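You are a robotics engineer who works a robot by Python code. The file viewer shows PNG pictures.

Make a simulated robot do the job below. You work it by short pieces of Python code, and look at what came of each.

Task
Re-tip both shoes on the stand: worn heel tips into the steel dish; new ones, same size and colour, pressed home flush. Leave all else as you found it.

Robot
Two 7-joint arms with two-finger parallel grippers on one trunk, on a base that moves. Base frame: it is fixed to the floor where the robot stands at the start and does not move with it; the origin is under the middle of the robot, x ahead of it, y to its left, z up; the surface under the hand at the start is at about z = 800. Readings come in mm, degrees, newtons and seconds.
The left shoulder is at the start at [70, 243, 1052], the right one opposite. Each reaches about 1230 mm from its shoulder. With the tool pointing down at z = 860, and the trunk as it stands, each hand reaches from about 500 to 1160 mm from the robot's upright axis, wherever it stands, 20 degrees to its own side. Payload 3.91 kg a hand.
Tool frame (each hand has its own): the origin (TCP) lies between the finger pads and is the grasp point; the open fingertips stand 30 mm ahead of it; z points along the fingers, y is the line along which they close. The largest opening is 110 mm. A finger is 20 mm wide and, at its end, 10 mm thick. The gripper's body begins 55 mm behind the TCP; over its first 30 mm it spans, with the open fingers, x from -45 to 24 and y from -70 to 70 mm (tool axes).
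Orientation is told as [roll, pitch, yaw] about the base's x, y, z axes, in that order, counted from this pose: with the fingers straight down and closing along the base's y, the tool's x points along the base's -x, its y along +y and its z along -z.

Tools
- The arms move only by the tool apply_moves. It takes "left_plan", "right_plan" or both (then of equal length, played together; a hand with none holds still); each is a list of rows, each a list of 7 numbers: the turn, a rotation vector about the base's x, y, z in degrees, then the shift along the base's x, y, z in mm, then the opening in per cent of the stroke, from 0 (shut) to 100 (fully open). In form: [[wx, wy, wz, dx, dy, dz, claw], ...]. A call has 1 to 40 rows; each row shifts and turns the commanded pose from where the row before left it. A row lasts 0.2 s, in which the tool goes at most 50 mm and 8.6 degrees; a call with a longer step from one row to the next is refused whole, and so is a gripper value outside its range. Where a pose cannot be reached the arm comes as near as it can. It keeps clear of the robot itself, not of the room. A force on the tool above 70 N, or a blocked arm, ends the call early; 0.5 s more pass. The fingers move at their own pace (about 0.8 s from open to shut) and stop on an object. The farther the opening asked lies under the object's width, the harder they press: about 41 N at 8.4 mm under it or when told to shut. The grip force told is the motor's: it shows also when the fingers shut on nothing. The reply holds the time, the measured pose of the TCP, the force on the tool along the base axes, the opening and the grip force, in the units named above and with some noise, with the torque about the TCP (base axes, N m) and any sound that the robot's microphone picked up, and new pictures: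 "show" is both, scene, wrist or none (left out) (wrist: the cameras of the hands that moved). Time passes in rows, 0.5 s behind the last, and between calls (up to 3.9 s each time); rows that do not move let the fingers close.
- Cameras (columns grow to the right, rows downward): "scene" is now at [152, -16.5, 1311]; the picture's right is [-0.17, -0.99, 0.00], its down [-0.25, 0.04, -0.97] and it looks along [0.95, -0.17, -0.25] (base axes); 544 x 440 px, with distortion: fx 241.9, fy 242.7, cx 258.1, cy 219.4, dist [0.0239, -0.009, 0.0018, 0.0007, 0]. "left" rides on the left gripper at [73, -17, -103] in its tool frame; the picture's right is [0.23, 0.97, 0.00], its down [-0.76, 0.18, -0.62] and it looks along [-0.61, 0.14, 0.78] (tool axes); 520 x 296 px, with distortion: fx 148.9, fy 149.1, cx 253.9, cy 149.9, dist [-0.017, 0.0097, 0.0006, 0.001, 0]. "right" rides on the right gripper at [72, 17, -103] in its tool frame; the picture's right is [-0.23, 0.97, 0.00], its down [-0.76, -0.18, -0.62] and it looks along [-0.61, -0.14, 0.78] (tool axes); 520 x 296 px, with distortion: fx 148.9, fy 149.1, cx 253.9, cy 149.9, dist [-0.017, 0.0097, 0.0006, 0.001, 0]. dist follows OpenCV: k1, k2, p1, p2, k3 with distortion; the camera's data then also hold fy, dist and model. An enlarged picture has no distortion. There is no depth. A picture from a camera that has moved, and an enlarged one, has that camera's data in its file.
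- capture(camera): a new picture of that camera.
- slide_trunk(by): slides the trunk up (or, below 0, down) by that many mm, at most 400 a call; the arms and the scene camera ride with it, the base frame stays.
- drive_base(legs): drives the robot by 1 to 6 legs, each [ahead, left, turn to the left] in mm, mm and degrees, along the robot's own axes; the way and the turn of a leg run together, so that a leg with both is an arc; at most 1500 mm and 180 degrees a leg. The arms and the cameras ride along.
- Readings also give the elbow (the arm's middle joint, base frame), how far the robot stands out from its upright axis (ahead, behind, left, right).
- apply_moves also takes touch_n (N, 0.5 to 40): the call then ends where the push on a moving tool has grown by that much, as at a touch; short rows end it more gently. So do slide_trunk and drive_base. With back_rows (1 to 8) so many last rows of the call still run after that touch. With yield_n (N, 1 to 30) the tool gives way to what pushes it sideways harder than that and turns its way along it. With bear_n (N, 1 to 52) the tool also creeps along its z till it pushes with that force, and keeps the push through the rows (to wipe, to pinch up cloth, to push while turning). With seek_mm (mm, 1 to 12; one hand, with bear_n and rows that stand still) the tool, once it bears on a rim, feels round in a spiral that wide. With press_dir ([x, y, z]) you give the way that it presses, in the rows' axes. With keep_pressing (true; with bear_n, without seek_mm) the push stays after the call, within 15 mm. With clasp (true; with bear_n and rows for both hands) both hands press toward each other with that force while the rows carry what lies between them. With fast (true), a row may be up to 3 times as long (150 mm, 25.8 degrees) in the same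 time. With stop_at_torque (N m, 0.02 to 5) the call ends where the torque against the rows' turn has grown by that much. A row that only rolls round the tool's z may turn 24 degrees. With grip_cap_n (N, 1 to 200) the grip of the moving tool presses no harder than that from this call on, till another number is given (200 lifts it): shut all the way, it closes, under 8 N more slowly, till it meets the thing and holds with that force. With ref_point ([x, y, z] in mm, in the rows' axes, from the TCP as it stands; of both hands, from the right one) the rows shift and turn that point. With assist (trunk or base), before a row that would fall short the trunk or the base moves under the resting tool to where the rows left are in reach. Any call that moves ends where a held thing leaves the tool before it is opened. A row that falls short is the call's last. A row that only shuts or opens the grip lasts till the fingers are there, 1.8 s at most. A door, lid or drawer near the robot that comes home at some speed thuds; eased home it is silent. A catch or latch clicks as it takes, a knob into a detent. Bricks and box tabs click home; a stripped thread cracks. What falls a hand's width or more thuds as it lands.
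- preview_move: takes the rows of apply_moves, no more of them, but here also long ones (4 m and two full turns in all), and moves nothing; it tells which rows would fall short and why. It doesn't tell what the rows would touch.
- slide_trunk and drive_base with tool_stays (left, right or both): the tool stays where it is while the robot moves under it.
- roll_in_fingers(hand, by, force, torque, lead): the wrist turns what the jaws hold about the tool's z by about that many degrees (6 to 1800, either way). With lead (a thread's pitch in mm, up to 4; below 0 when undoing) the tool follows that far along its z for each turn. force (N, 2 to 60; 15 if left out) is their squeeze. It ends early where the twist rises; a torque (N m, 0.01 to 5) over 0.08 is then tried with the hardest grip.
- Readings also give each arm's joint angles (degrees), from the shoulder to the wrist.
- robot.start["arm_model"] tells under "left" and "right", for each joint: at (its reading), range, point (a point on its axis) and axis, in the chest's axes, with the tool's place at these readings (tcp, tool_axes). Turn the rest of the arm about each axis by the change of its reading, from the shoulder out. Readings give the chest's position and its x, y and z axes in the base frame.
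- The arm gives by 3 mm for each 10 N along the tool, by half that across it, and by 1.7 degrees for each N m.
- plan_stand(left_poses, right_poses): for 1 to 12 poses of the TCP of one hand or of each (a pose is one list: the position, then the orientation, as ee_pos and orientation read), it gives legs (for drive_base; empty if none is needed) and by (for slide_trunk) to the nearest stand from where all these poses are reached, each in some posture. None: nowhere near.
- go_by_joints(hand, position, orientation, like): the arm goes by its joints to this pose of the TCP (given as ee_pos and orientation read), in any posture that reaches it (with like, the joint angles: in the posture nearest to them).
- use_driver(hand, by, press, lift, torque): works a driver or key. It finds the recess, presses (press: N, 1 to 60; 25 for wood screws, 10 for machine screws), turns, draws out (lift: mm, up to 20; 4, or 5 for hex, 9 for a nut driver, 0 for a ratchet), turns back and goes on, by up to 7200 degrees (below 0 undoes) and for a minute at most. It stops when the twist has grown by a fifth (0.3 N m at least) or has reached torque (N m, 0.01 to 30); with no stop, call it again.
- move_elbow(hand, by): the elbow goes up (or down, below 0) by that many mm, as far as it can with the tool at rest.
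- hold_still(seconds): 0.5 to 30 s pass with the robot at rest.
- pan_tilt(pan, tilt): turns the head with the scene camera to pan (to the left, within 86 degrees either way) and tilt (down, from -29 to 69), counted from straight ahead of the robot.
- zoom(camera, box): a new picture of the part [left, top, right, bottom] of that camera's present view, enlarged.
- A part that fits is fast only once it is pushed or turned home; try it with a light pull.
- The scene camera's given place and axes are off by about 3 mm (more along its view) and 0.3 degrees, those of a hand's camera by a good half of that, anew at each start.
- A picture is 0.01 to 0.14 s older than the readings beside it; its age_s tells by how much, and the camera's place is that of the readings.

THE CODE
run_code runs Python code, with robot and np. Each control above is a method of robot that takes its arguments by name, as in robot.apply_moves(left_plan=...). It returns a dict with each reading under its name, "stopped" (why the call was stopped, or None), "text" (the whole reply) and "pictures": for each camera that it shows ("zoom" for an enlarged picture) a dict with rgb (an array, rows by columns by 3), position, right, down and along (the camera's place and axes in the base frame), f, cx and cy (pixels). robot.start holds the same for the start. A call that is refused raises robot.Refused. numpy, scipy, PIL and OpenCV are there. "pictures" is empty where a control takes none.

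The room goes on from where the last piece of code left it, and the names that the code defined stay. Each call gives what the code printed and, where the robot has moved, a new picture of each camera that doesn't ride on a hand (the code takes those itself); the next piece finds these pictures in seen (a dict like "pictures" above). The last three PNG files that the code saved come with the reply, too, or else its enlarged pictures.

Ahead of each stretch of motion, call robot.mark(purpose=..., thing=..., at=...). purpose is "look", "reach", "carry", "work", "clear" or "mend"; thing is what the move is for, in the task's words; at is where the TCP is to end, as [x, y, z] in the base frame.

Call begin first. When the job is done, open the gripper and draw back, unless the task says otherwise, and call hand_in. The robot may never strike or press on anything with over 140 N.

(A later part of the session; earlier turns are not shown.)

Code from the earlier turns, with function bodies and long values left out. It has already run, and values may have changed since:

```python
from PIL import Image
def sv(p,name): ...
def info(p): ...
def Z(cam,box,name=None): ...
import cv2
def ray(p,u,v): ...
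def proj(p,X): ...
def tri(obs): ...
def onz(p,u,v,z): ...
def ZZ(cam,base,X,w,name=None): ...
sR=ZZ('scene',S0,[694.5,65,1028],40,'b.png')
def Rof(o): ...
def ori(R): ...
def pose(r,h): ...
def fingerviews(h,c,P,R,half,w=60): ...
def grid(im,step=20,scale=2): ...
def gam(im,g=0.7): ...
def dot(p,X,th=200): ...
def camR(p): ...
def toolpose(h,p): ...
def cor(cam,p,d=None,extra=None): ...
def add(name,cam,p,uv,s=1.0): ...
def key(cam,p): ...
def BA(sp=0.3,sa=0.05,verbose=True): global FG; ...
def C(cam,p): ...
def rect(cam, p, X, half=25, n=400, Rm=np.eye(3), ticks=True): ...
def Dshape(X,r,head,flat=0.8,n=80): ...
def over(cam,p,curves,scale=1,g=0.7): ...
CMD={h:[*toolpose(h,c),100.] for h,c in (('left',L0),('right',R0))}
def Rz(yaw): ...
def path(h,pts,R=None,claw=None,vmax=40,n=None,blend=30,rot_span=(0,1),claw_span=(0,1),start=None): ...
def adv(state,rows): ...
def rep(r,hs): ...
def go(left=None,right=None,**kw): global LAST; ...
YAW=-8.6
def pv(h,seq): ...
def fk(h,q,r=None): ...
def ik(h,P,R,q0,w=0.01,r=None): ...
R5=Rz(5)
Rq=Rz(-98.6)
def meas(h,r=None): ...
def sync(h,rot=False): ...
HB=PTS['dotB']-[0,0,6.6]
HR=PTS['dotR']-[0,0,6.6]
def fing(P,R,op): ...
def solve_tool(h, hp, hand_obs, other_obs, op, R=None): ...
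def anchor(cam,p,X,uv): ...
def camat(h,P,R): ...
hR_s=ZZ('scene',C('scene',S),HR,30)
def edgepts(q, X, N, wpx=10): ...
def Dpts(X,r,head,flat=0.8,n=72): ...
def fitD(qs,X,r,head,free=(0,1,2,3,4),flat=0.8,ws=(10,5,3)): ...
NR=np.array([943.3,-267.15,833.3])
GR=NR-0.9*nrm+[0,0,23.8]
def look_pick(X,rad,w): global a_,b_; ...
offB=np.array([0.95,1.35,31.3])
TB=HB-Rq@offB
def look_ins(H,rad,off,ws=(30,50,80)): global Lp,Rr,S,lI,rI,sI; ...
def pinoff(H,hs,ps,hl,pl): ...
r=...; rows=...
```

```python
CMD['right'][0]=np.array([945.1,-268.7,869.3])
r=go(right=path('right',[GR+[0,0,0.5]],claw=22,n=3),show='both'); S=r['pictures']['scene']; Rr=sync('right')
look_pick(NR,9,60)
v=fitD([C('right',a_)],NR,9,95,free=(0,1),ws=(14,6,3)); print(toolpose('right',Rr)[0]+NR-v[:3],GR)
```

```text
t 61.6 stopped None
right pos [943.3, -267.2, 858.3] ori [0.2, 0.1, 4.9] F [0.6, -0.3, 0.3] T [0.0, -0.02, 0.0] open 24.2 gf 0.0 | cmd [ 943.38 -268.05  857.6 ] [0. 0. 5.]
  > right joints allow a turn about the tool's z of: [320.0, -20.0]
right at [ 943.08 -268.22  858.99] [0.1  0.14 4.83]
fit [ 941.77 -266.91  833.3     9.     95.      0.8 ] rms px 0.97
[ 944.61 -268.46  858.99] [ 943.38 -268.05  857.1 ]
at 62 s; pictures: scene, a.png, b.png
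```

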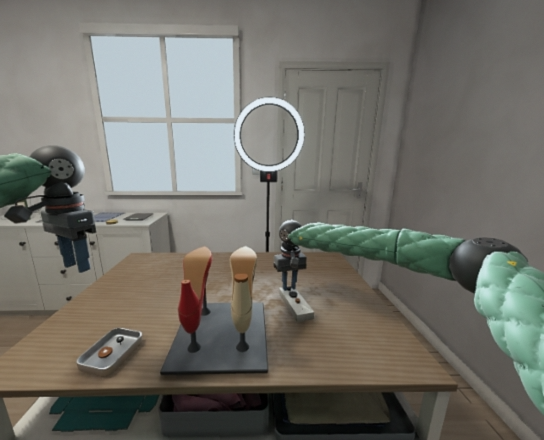

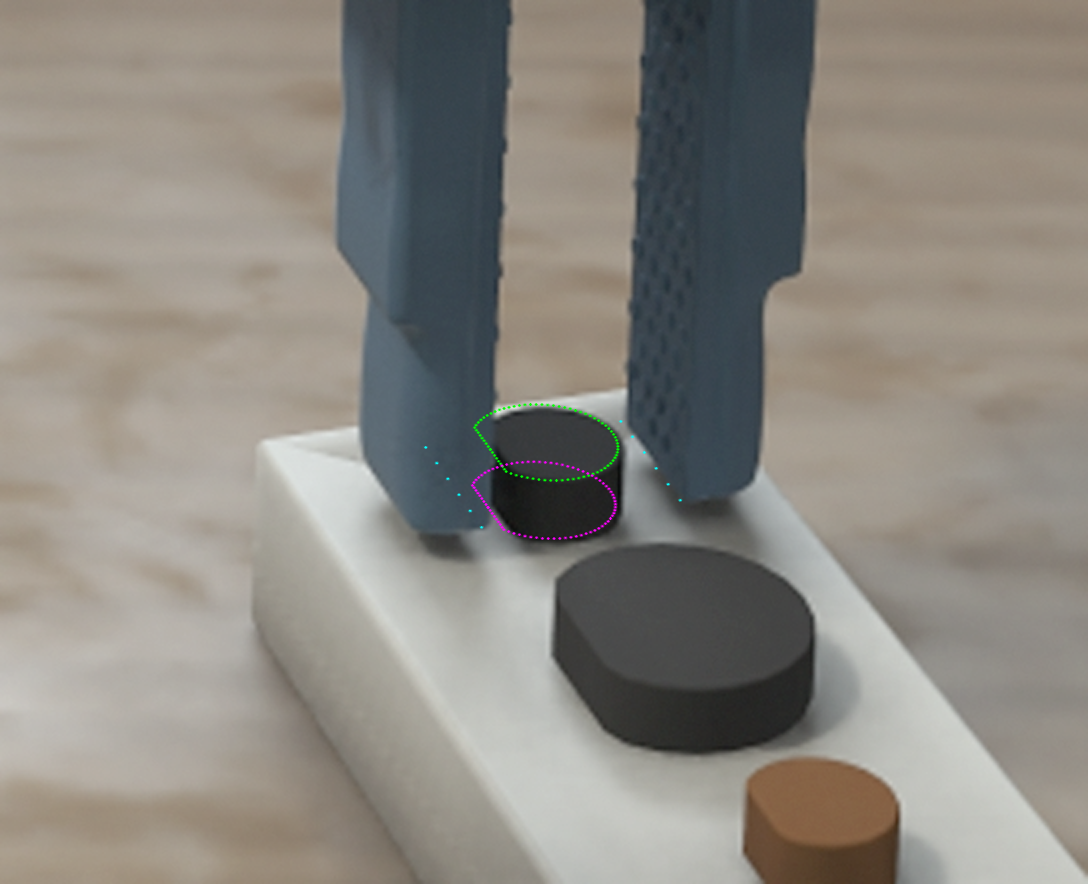

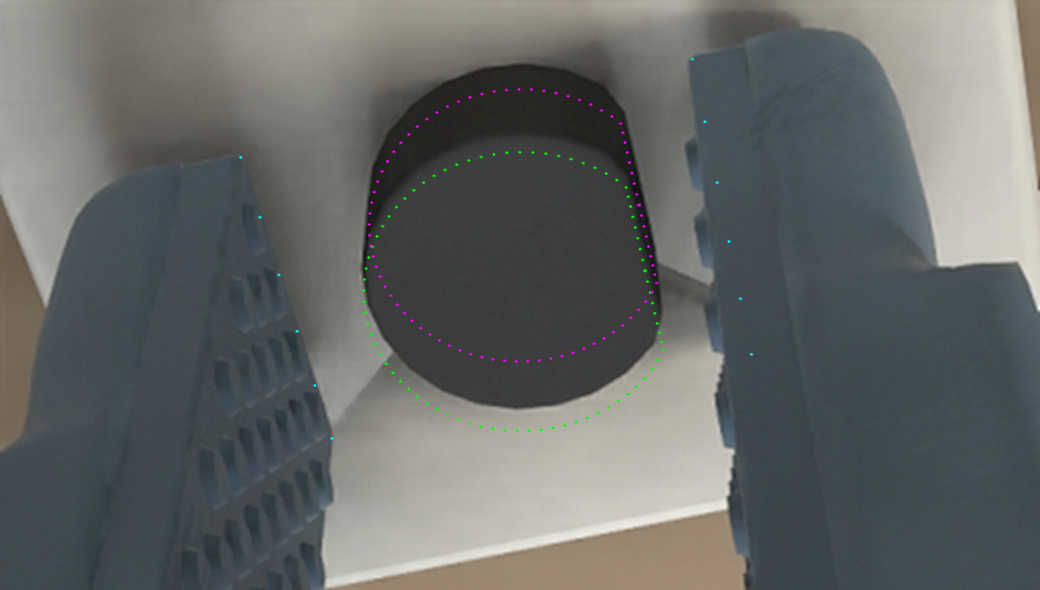

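```python
r=go(right=[[0,0,0,-0.3,0.2,-1.1,19],[0,0,0,0,0,0,0]])
robot.mark(purpose='carry',thing='new small black heel tip to the red shoe',at=(HR+[0,0,52]).tolist())
if 12.5<r['right_opening']<17:
    offR=np.array([0.5,0.8,32.]); TR=HR-Rq@offR
    CMD['right'][0]=np.array(r['right_ee_pos'])
    up=[[0,0,0,0,0,z,0] for z in (2,5,8,12)]; s_=adv(CMD['right'],up)
    rows=up+path('right',[[905,-255,1120],TR+[0,0,64],TR+[0,0,22]],Rq,blend=70,vmax=45,rot_span=(0.0,0.93),start=s_)
    rows[4][5]+=8; rows[8][5]-=4; rows[9][5]-=4
    r=go(right=rows)
    look_ins(HR,9,offR,(30,45,80))
```

```text
t 62.3 stopped None
right pos [942.9, -267.9, 857.1] ori [0.2, 0.2, 4.9] F [0.4, 0.1, 1.5] T [0.0, -0.04, 0.01] open 14.6 gf 41.1 | cmd [ 942.78 -268.02  857.89] [0. 0. 5.]
  > right joints allow a turn about the tool's z of: [320.0, -20.0]
t 67.4 stopped None
right pos [694.3, 66.4, 1079.3] ori [-0.2, -0.3, -98.8] F [-0.3, -0.9, -0.4] T [0.0, -0.04, -0.05] open 14.8 gf 40.8 | cmd [ 693.16   65.49 1078.65] [  0.    0.  -98.6]
  > right joints allow a turn about the tool's z of: [210.0, -170.0]
tool [ 695.95   67.49 1079.68] [ -0.34  -0.3  -98.85]
at 67 s; pictures: scene, a.png, b.png, c.png
```

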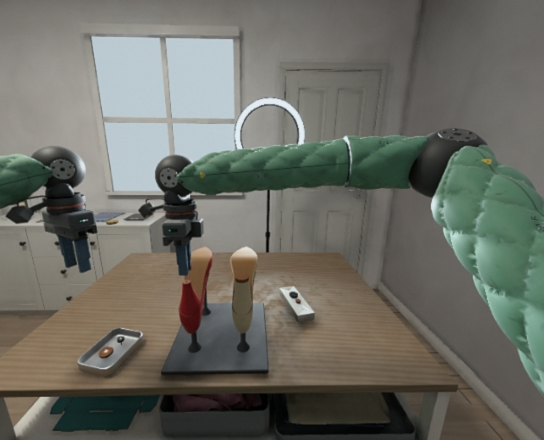

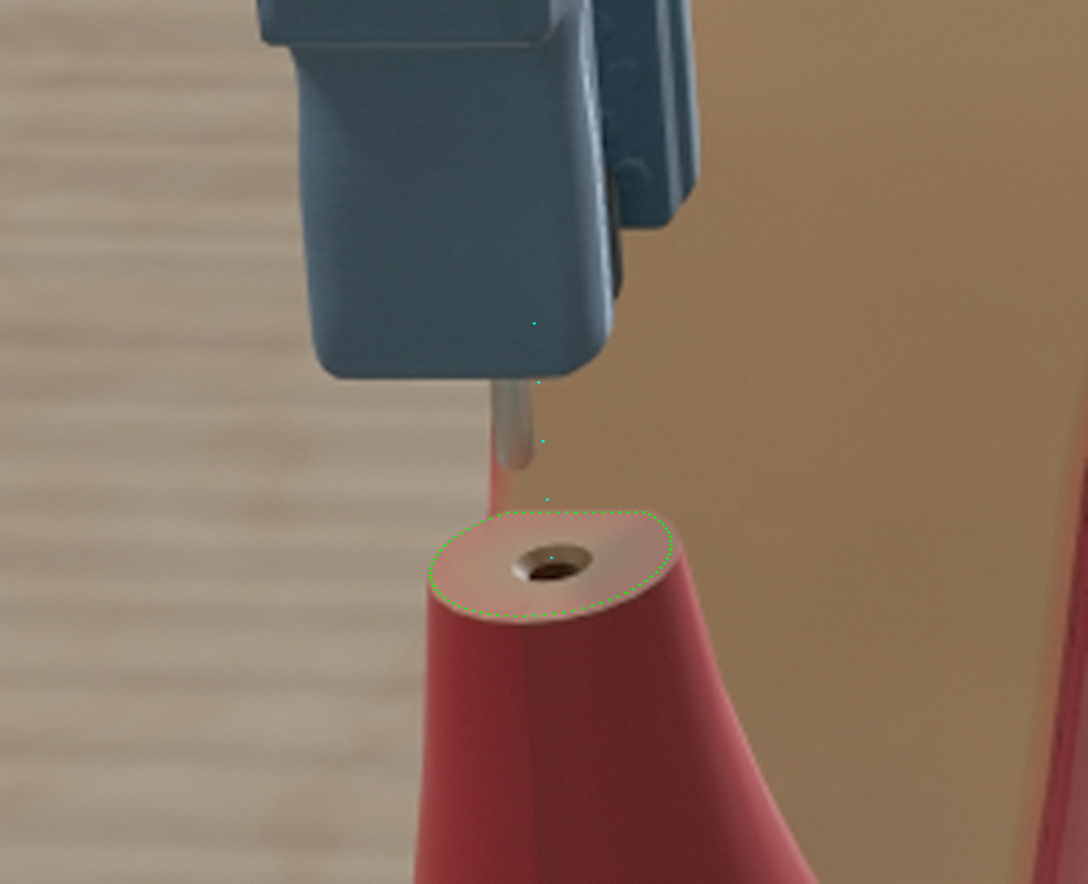

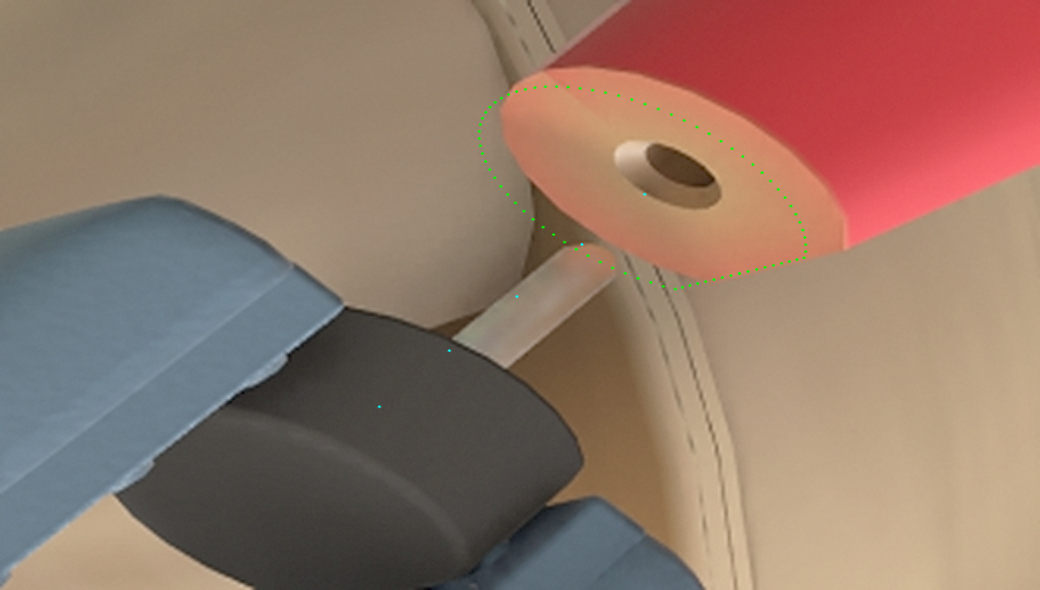

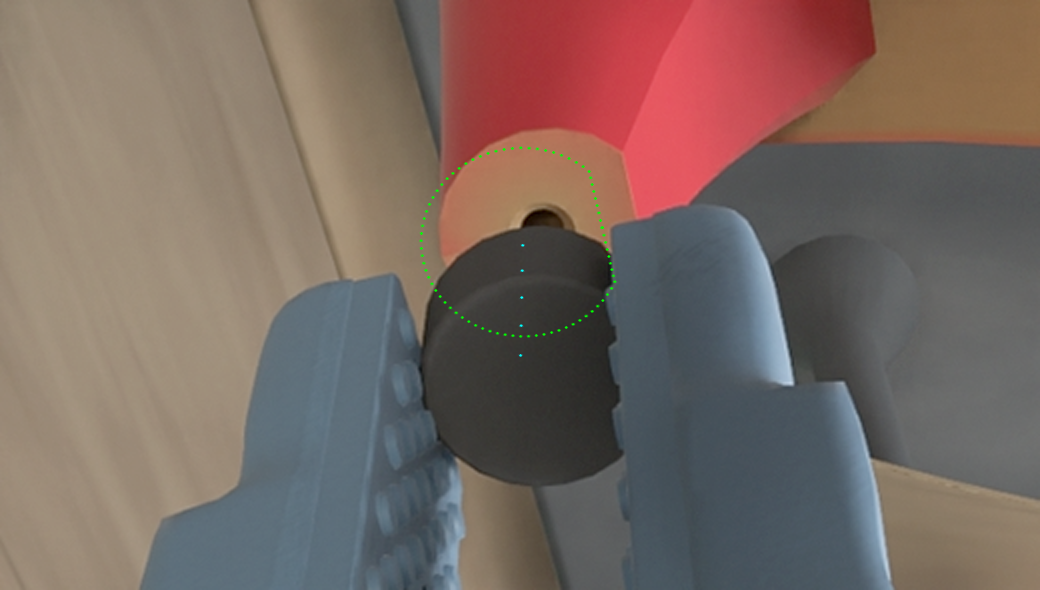

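```python
d=pinoff(HR,(552.5,564),(516,464),(667.5,175),(598,253))
r=go(right=path('right',[CMD['right'][0]-d+[0,0,2.5]],n=3))
look_ins(HR,9,offR,(30,45,80))
```

```text
anchor shift [0.23 0.1  0.46]
anchor shift [ 0.12 -0.85  1.35]
pin-hole [0.65 2.32 8.3 ] [0.12, 0.12]
t 68.3 stopped None
right pos [691.6, 63.0, 1075.5] ori [-0.2, -0.2, -98.8] F [0.2, 0.4, 0.2] T [0.02, 0.01, 0.01] open 14.8 gf 41.0 | cmd [ 692.5    63.17 1072.85] [  0.    0.  -98.6]
  > right joints allow a turn about the tool's z of: [210.0, -170.0]
tool [ 692.87   63.48 1076.44] [ -0.36  -0.26 -98.89]
at 68 s; pictures: scene, a.png, b.png, c.png
```

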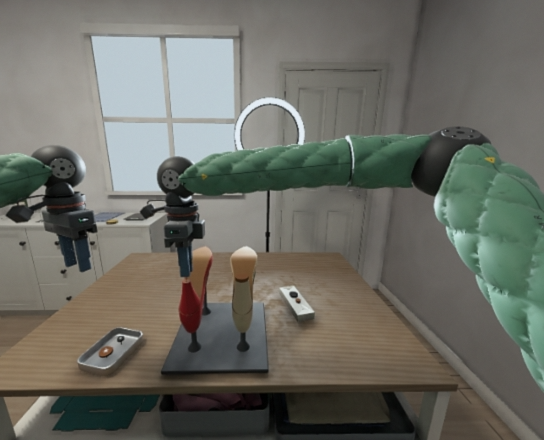

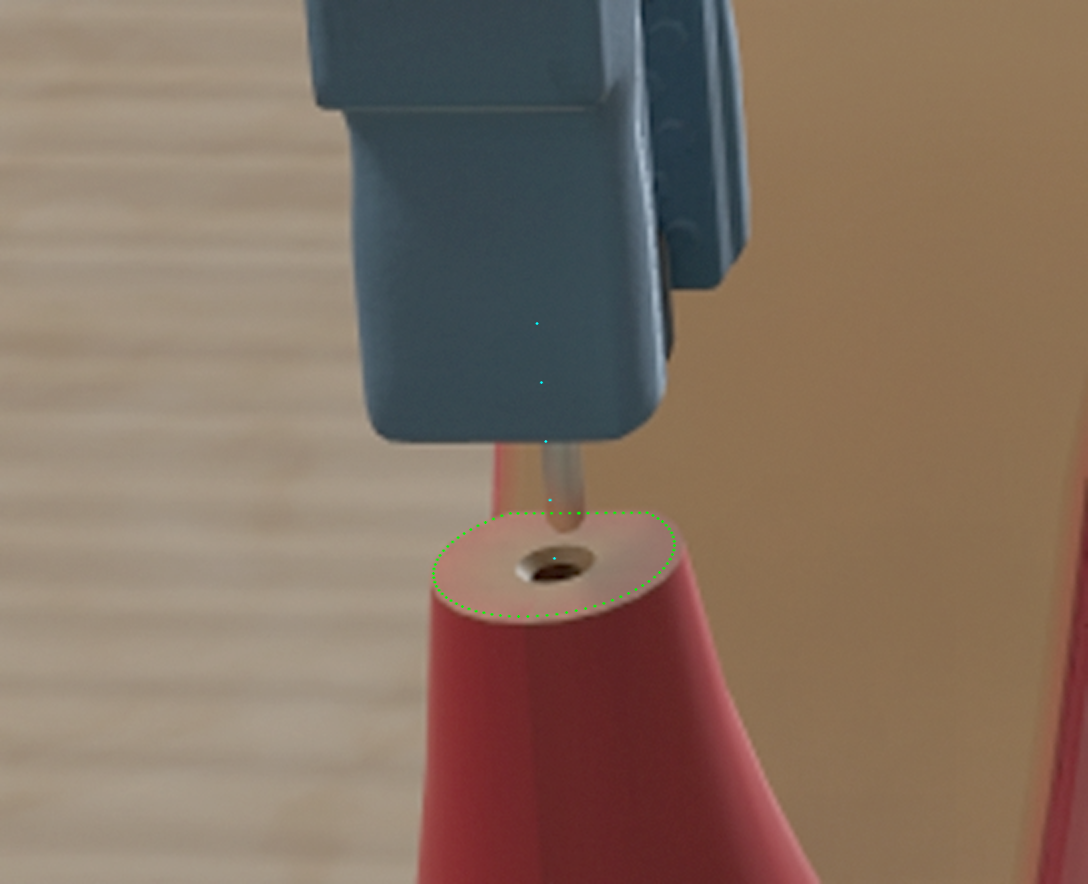

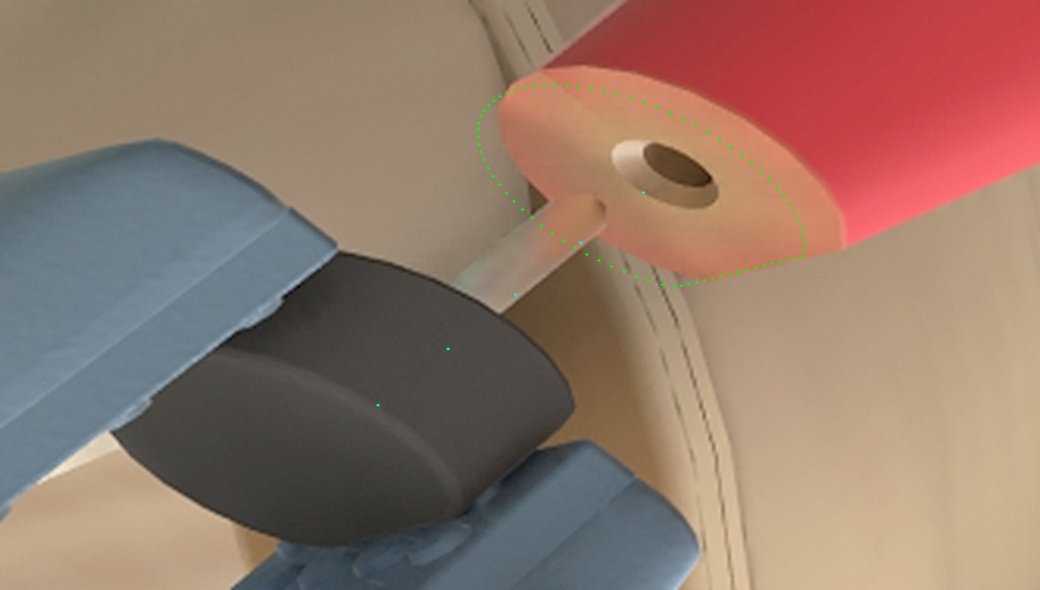

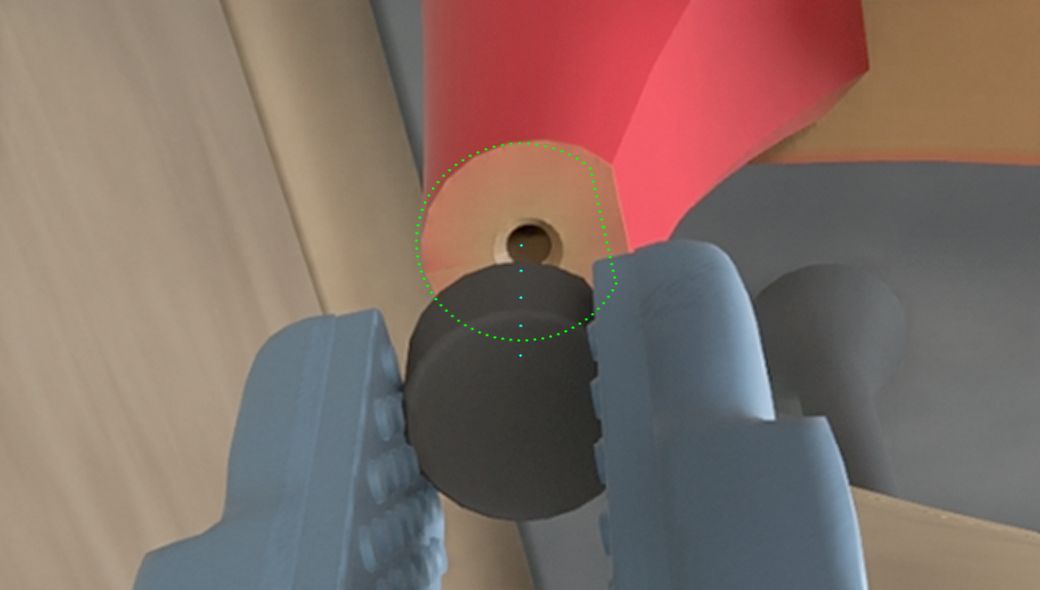

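```python
d=pinoff(HR,(555.5,564),(566.5,526),(665,174),(592,206))
robot.mark(purpose='work',thing='new small black heel tip',at=(TR).tolist())
rows=[[0,0,0.2,-0.7*d[0],-0.7*d[1],-1.5,0]]+[[0,0,0,0,0,-2,0]]*8
r=go(right=rows,touch_n=8)
look_ins(HR,9,offR,(30,45,80))
```

```text
anchor shift [0.21 0.11 0.43]
anchor shift [ 0.13 -0.81  1.3 ]
pin-hole [-0.98 -1.18  3.71] [0.02, 0.02]
t 70.6 stopped stopped in row 9 (right hand): the force on the tool changed by as much as was asked; the commanded pose now lies on the row's line, as far along as the tool got
right pos [693.4, 64.9, 1060.5] ori [-0.1, -0.4, -98.4] F [0.2, -0.1, -2.1] T [-0.01, -0.06, 0.0] open 14.8 gf 41.2 | cmd [ 693.4   64.9 1060.5] [  0.    0.  -98.4]
  > right joints allow a turn about the tool's z of: [210.0, -170.0]
  > stopped in row 9 (right hand): the force on the tool changed by as much as was asked; the commanded pose now lies on the row's line, as far along as the tool got
tool [ 693.71   64.79 1062.34] [ -0.16  -0.47 -98.36]
at 71 s; pictures: scene, a.png, b.png, c.png
```

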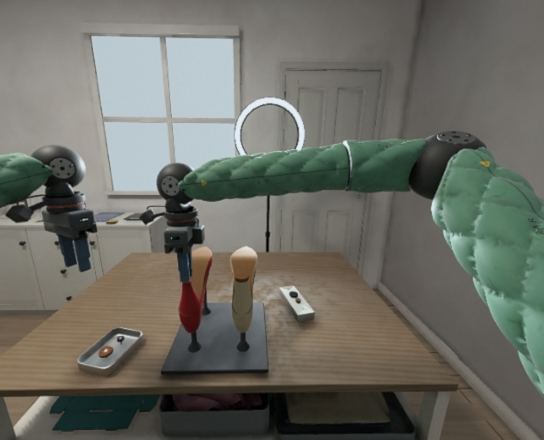

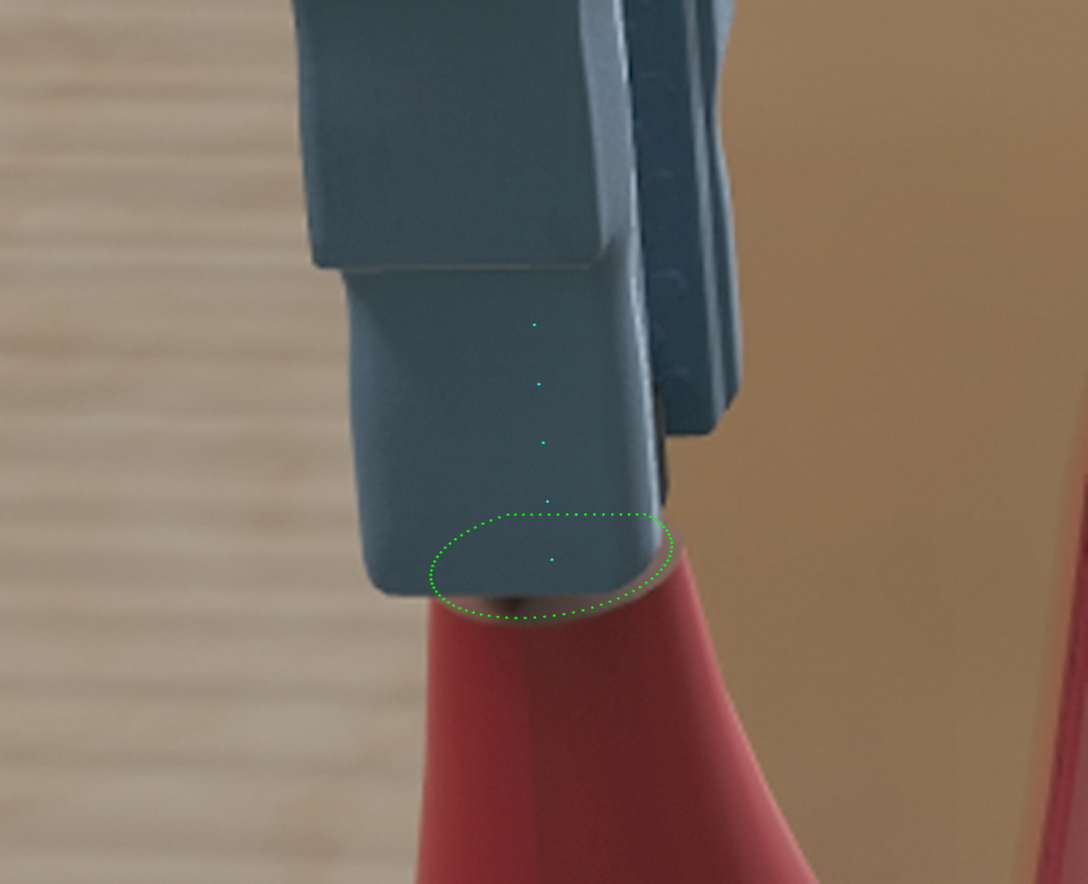

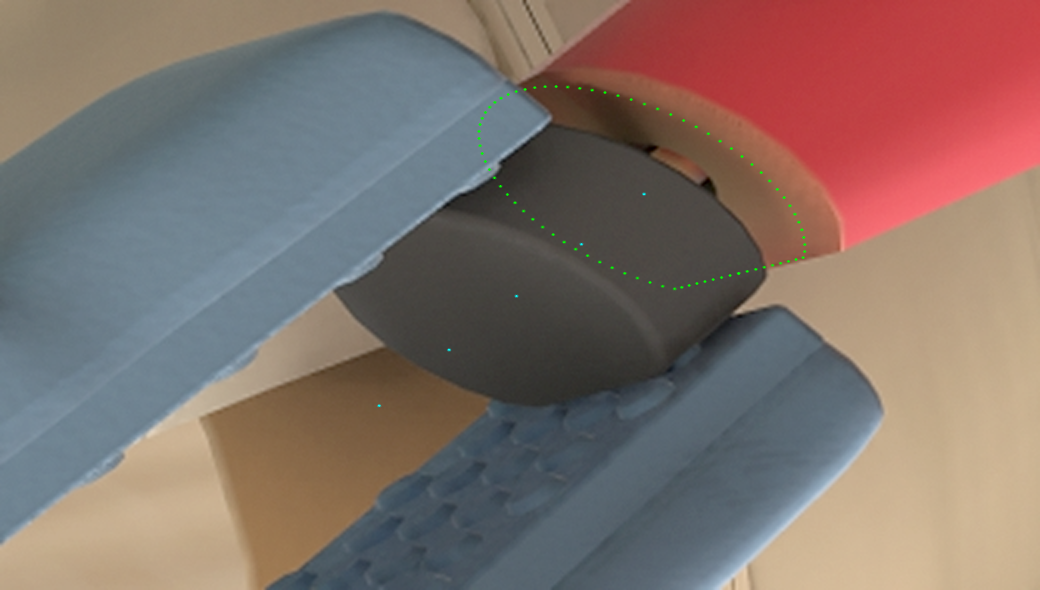

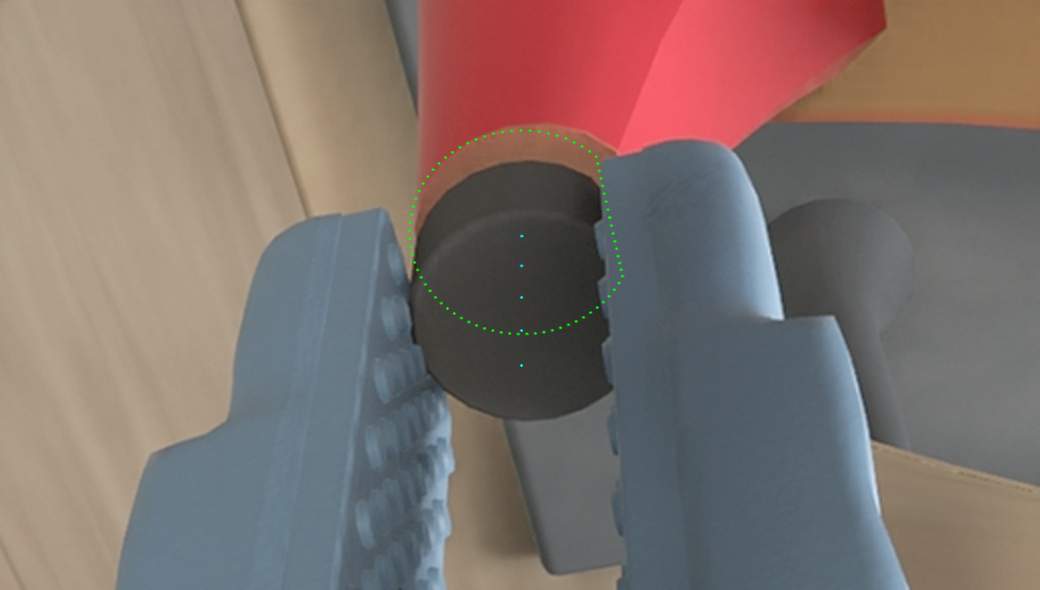

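```python
r=go(right=[[0,0,0,0,0,-2,0]]*9,touch_n=38)
look_ins(HR,9,offR,(30,45,80))
```

```text
t 72.7 stopped None
right pos [692.1, 65.1, 1056.4] ori [0.4, -0.1, -98.2] F [1.5, -2.3, 25.8] T [-0.06, -0.02, -0.02] open 14.8 gf 41.3 | cmd [ 693.4   64.9 1042.5] [  0.    0.  -98.4]
  > right joints allow a turn about the tool's z of: [210.0, -170.0]
  > heard: snap
tool [ 692.79   64.25 1057.11] [  0.11  -0.19 -98.41]
at 73 s; pictures: scene, a.png, b.png, c.png
```

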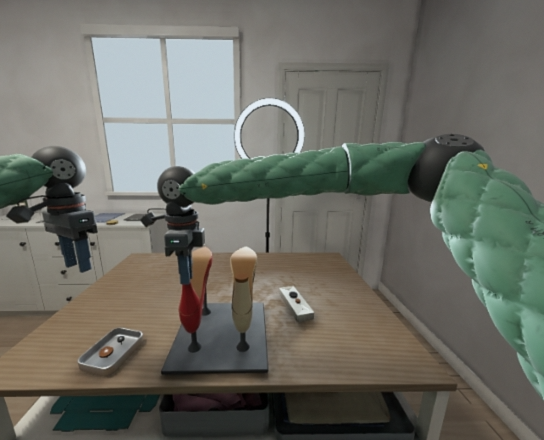

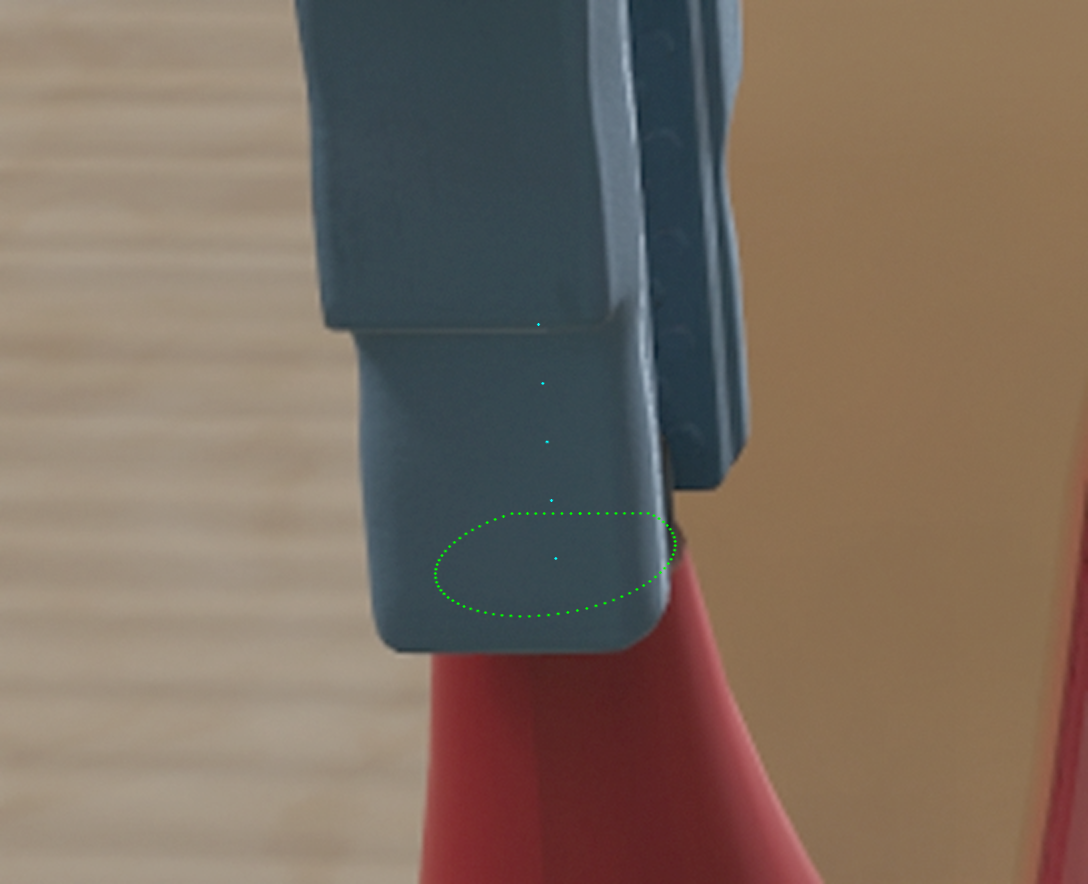

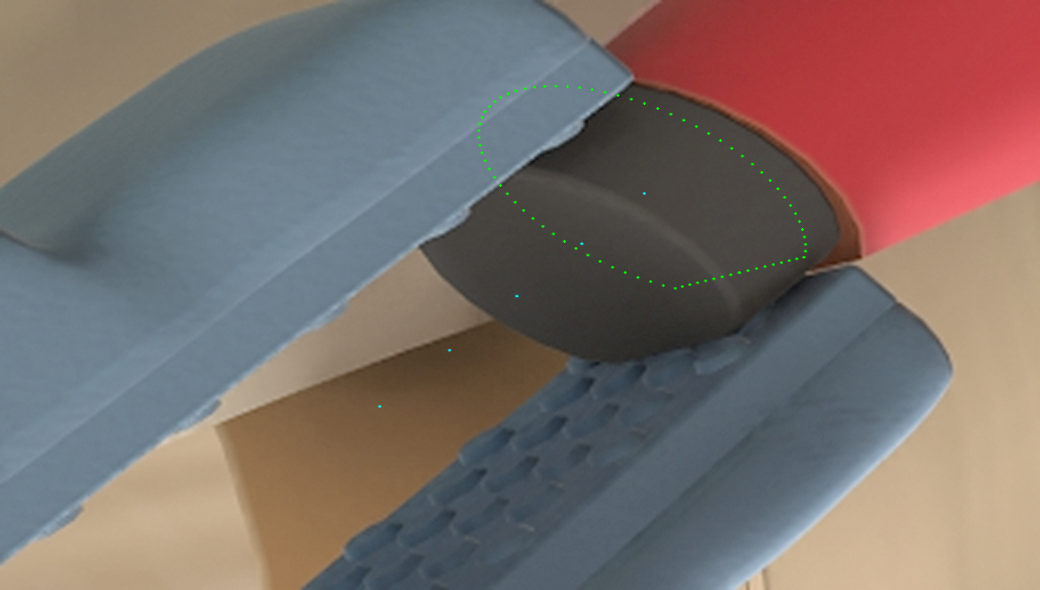

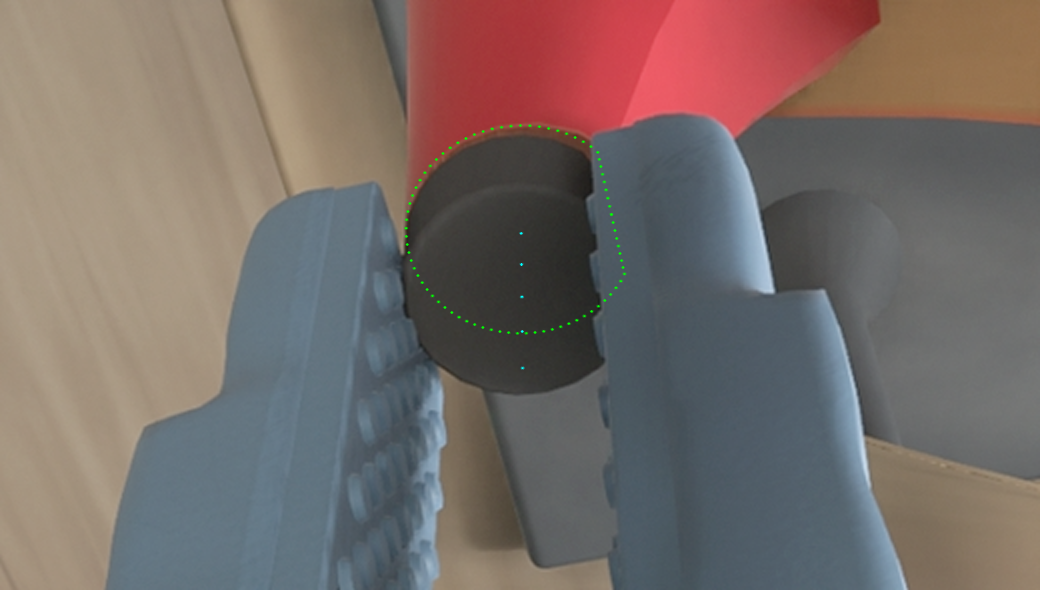

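```python
r=go(right=[[0,0,0,0,0,z,0] for z in (4,4,4,2.5,0,0)])
if r['right_force'][2]>-2.5 and 'pop' not in r['text']:
    r=go(right=[[0,0,0,0,0,min(3,(r['right_force'][2]+4)/2.0),0],[0]*7,[0]*7])
if r['right_force'][2]<-2.5 and 'pop' not in r['text']:
    END=[665,-20,1160]
    robot.mark(purpose='clear',thing='new black heel tip on the red shoe',at=END)
    r=go(right=[[0,0,0,0,0,0,30]])
    CMD['right'][0]=np.array(r['right_ee_pos'])
    r=go(right=path('right',[CMD['right'][0]+[0,0,65],END],claw=60,blend=30,vmax=40),show='both')
    S=r['pictures']['scene']; Lp=robot.capture(camera='left')['pictures']['left']
    fB=[ZZ('scene',C('scene',S),HB+[0,0,4],30),ZZ('left',C('left',Lp),HB+[0,0,4],50)]
    fR=[ZZ('scene',C('scene',S),HR+[0,0,4],24),ZZ('left',C('left',Lp),HR+[0,0,4],30)]
    Image.fromarray(gam(np.vstack([np.hstack([f[0]['rgb'][70:365],f[1]['rgb']]) for f in (fB,fR)]))).save('a.png')
    Z('scene',[65,200,335,418],'b.png')
```

```text
t 74.0 stopped None
right pos [692.3, 65.3, 1056.1] ori [-0.1, -0.3, -98.2] F [4.4, -1.4, -9.7] T [-0.05, -0.14, -0.04] open 14.8 gf 41.0 | cmd [ 693.4   64.9 1057. ] [  0.    0.  -98.4]
  > right joints allow a turn about the tool's z of: [210.0, -170.0]
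t 75.5 stopped None
right pos [692.6, 65.8, 1056.0] ori [0.1, -0.5, -98.4] F [-0.3, -0.1, -1.5] T [-0.02, -0.01, -0.01] open 32.7 gf 0.0 | cmd [ 693.4   64.9 1057. ] [  0.    0.  -98.4]
  > right joints allow a turn about the tool's z of: [210.0, -170.0]
t 77.4 stopped None
right pos [664.6, -23.8, 1164.1] ori [0.0, 0.1, -98.4] F [-0.2, -0.4, 0.3] T [0.03, -0.01, -0.01] open 66.9 gf 0.0 | cmd [ 665.  -20. 1160.] [  0.    0.  -98.4]
  > right joints allow a turn about the tool's z of: [210.0, -170.0]
at 77 s; pictures: scene, a.png, b.png
```

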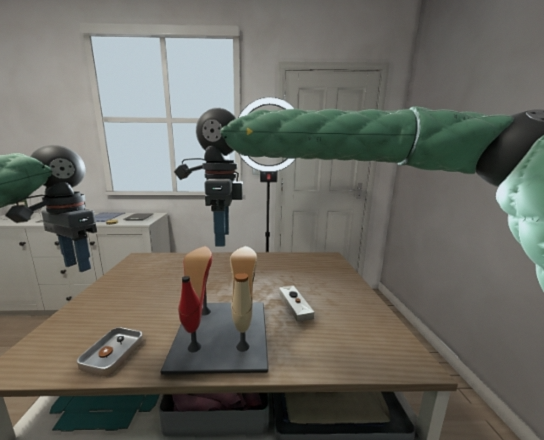

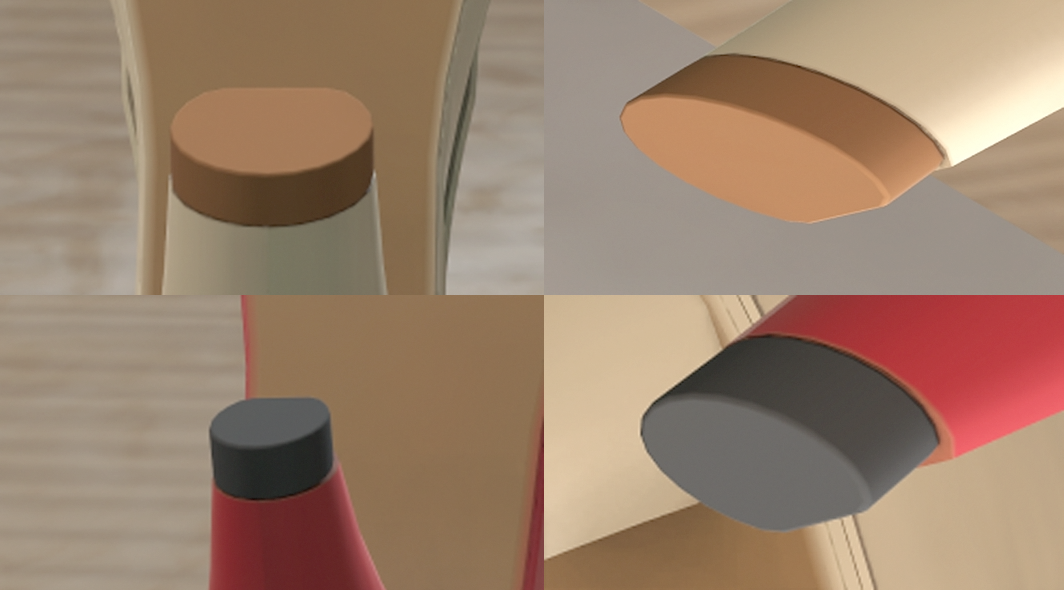

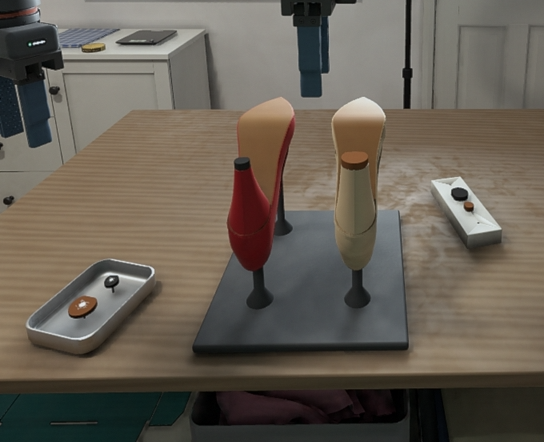

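```python
Rr=robot.capture(camera='right')['pictures']['right']
gR=ZZ('right',C('right',Rr),HR+[0,0,4],50); gB=ZZ('right',C('right',Rr),HB+[0,0,4],50)
# overlay of worn-tip picture, bare heel and new tip, reprojected into the same view
def warp(cam,src,dst,X):
    H,W=dst['rgb'].shape[:2]; q=C(cam,dst); uu,vv=np.meshgrid(np.arange(W),np.arange(H))
    D=((uu-q['cx'])/q['f'])[...,None]*q['right']+((vv-q['cy'])/q['f'])[...,None]*q['down']+q['along']
    Pw=q['position']+D*((X-q['position'])@q['along'])
    uv=proj(C(cam,src),Pw.reshape(-1,3)).reshape(H,W,2).astype(np.float32)
    return cv2.remap(src['rgb'],uv[...,0],uv[...,1],cv2.INTER_CUBIC)
ims=[warp('scene',sR,fR[0],HR),warp('scene',hR_s,fR[0],HR),fR[0]['rgb']]
row=np.hstack([cv2.resize(gam(i[150:320,185:365]),None,fx=2,fy=2,interpolation=cv2.INTER_CUBIC) for i in ims])
Image.fromarray(np.vstack([row[:,:1040],gam(np.hstack([gR['rgb'],gB['rgb']]))])).save('a.png')
for i in ims:
    col=i[255:295,262:268].mean(1); print([int(c[0]) for c in col])
vb=fitD([C('scene',fB[0])],HB+[0,0,8],16,YAW,free=(1,2,3,4)); vr=fitD([C('scene',fR[0])],HR+[0,0,8],9,YAW,free=(1,2,3,4))
print(HB,HR)
```

```text
[17, 16, 16, 16, 16, 16, 16, 16, 16, 16, 17, 17, 17, 16, 16, 17, 17, 14, 16, 27, 44, 57, 64, 68, 68, 69, 69, 70, 69, 70, 71, 70, 69, 70, 71, 70, 70, 70, 70, 70]
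[125, 167, 177, 171, 170, 170, 171, 172, 173, 173, 173, 174, 174, 175, 175, 175, 178, 185, 177, 142, 101, 75, 68, 68, 70, 71, 72, 72, 72, 72, 71, 71, 71, 72, 72, 72, 72, 72, 72, 72]
[15, 15, 16, 16, 16, 16, 16, 16, 16, 16, 16, 16, 16, 16, 16, 16, 17, 17, 16, 25, 46, 65, 71, 67, 69, 69, 70, 70, 69, 69, 69, 69, 70, 69, 69, 69, 69, 69, 69, 70]
fit [ 681.52  -64.09 1033.11   15.8    -8.72    0.8 ] rms px 0.36
fit [ 694.02   65.86 1033.03    8.81   -8.08    0.8 ] rms px 0.79
[ 681.52  -64.06 1024.58] [ 694.02   65.87 1024.65]
at 77 s; pictures: a.png
```

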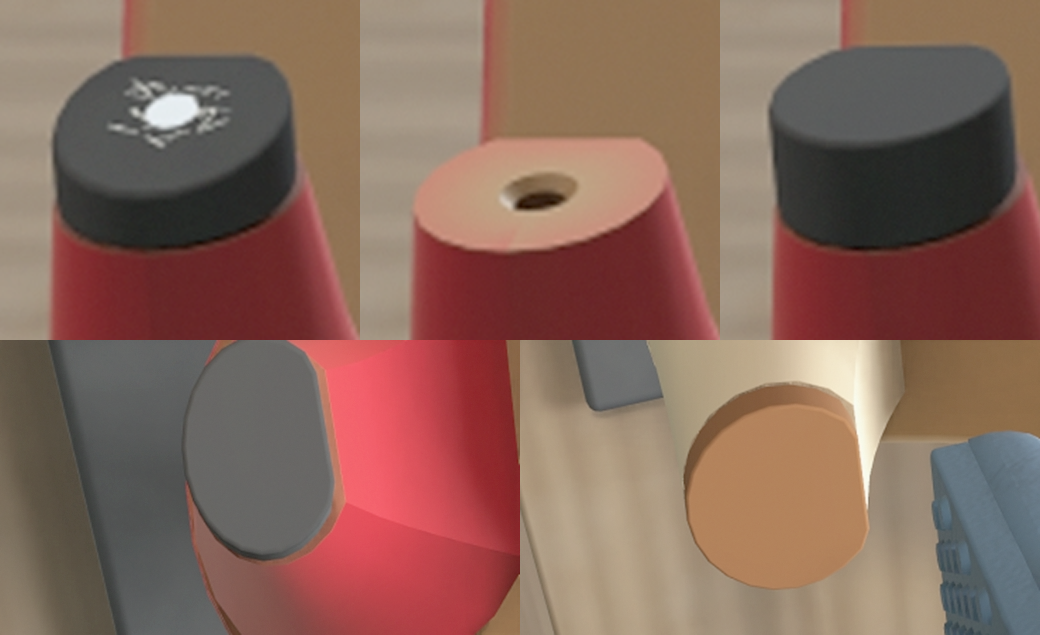

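Request:
hand_in()

```text
Handed in.
```

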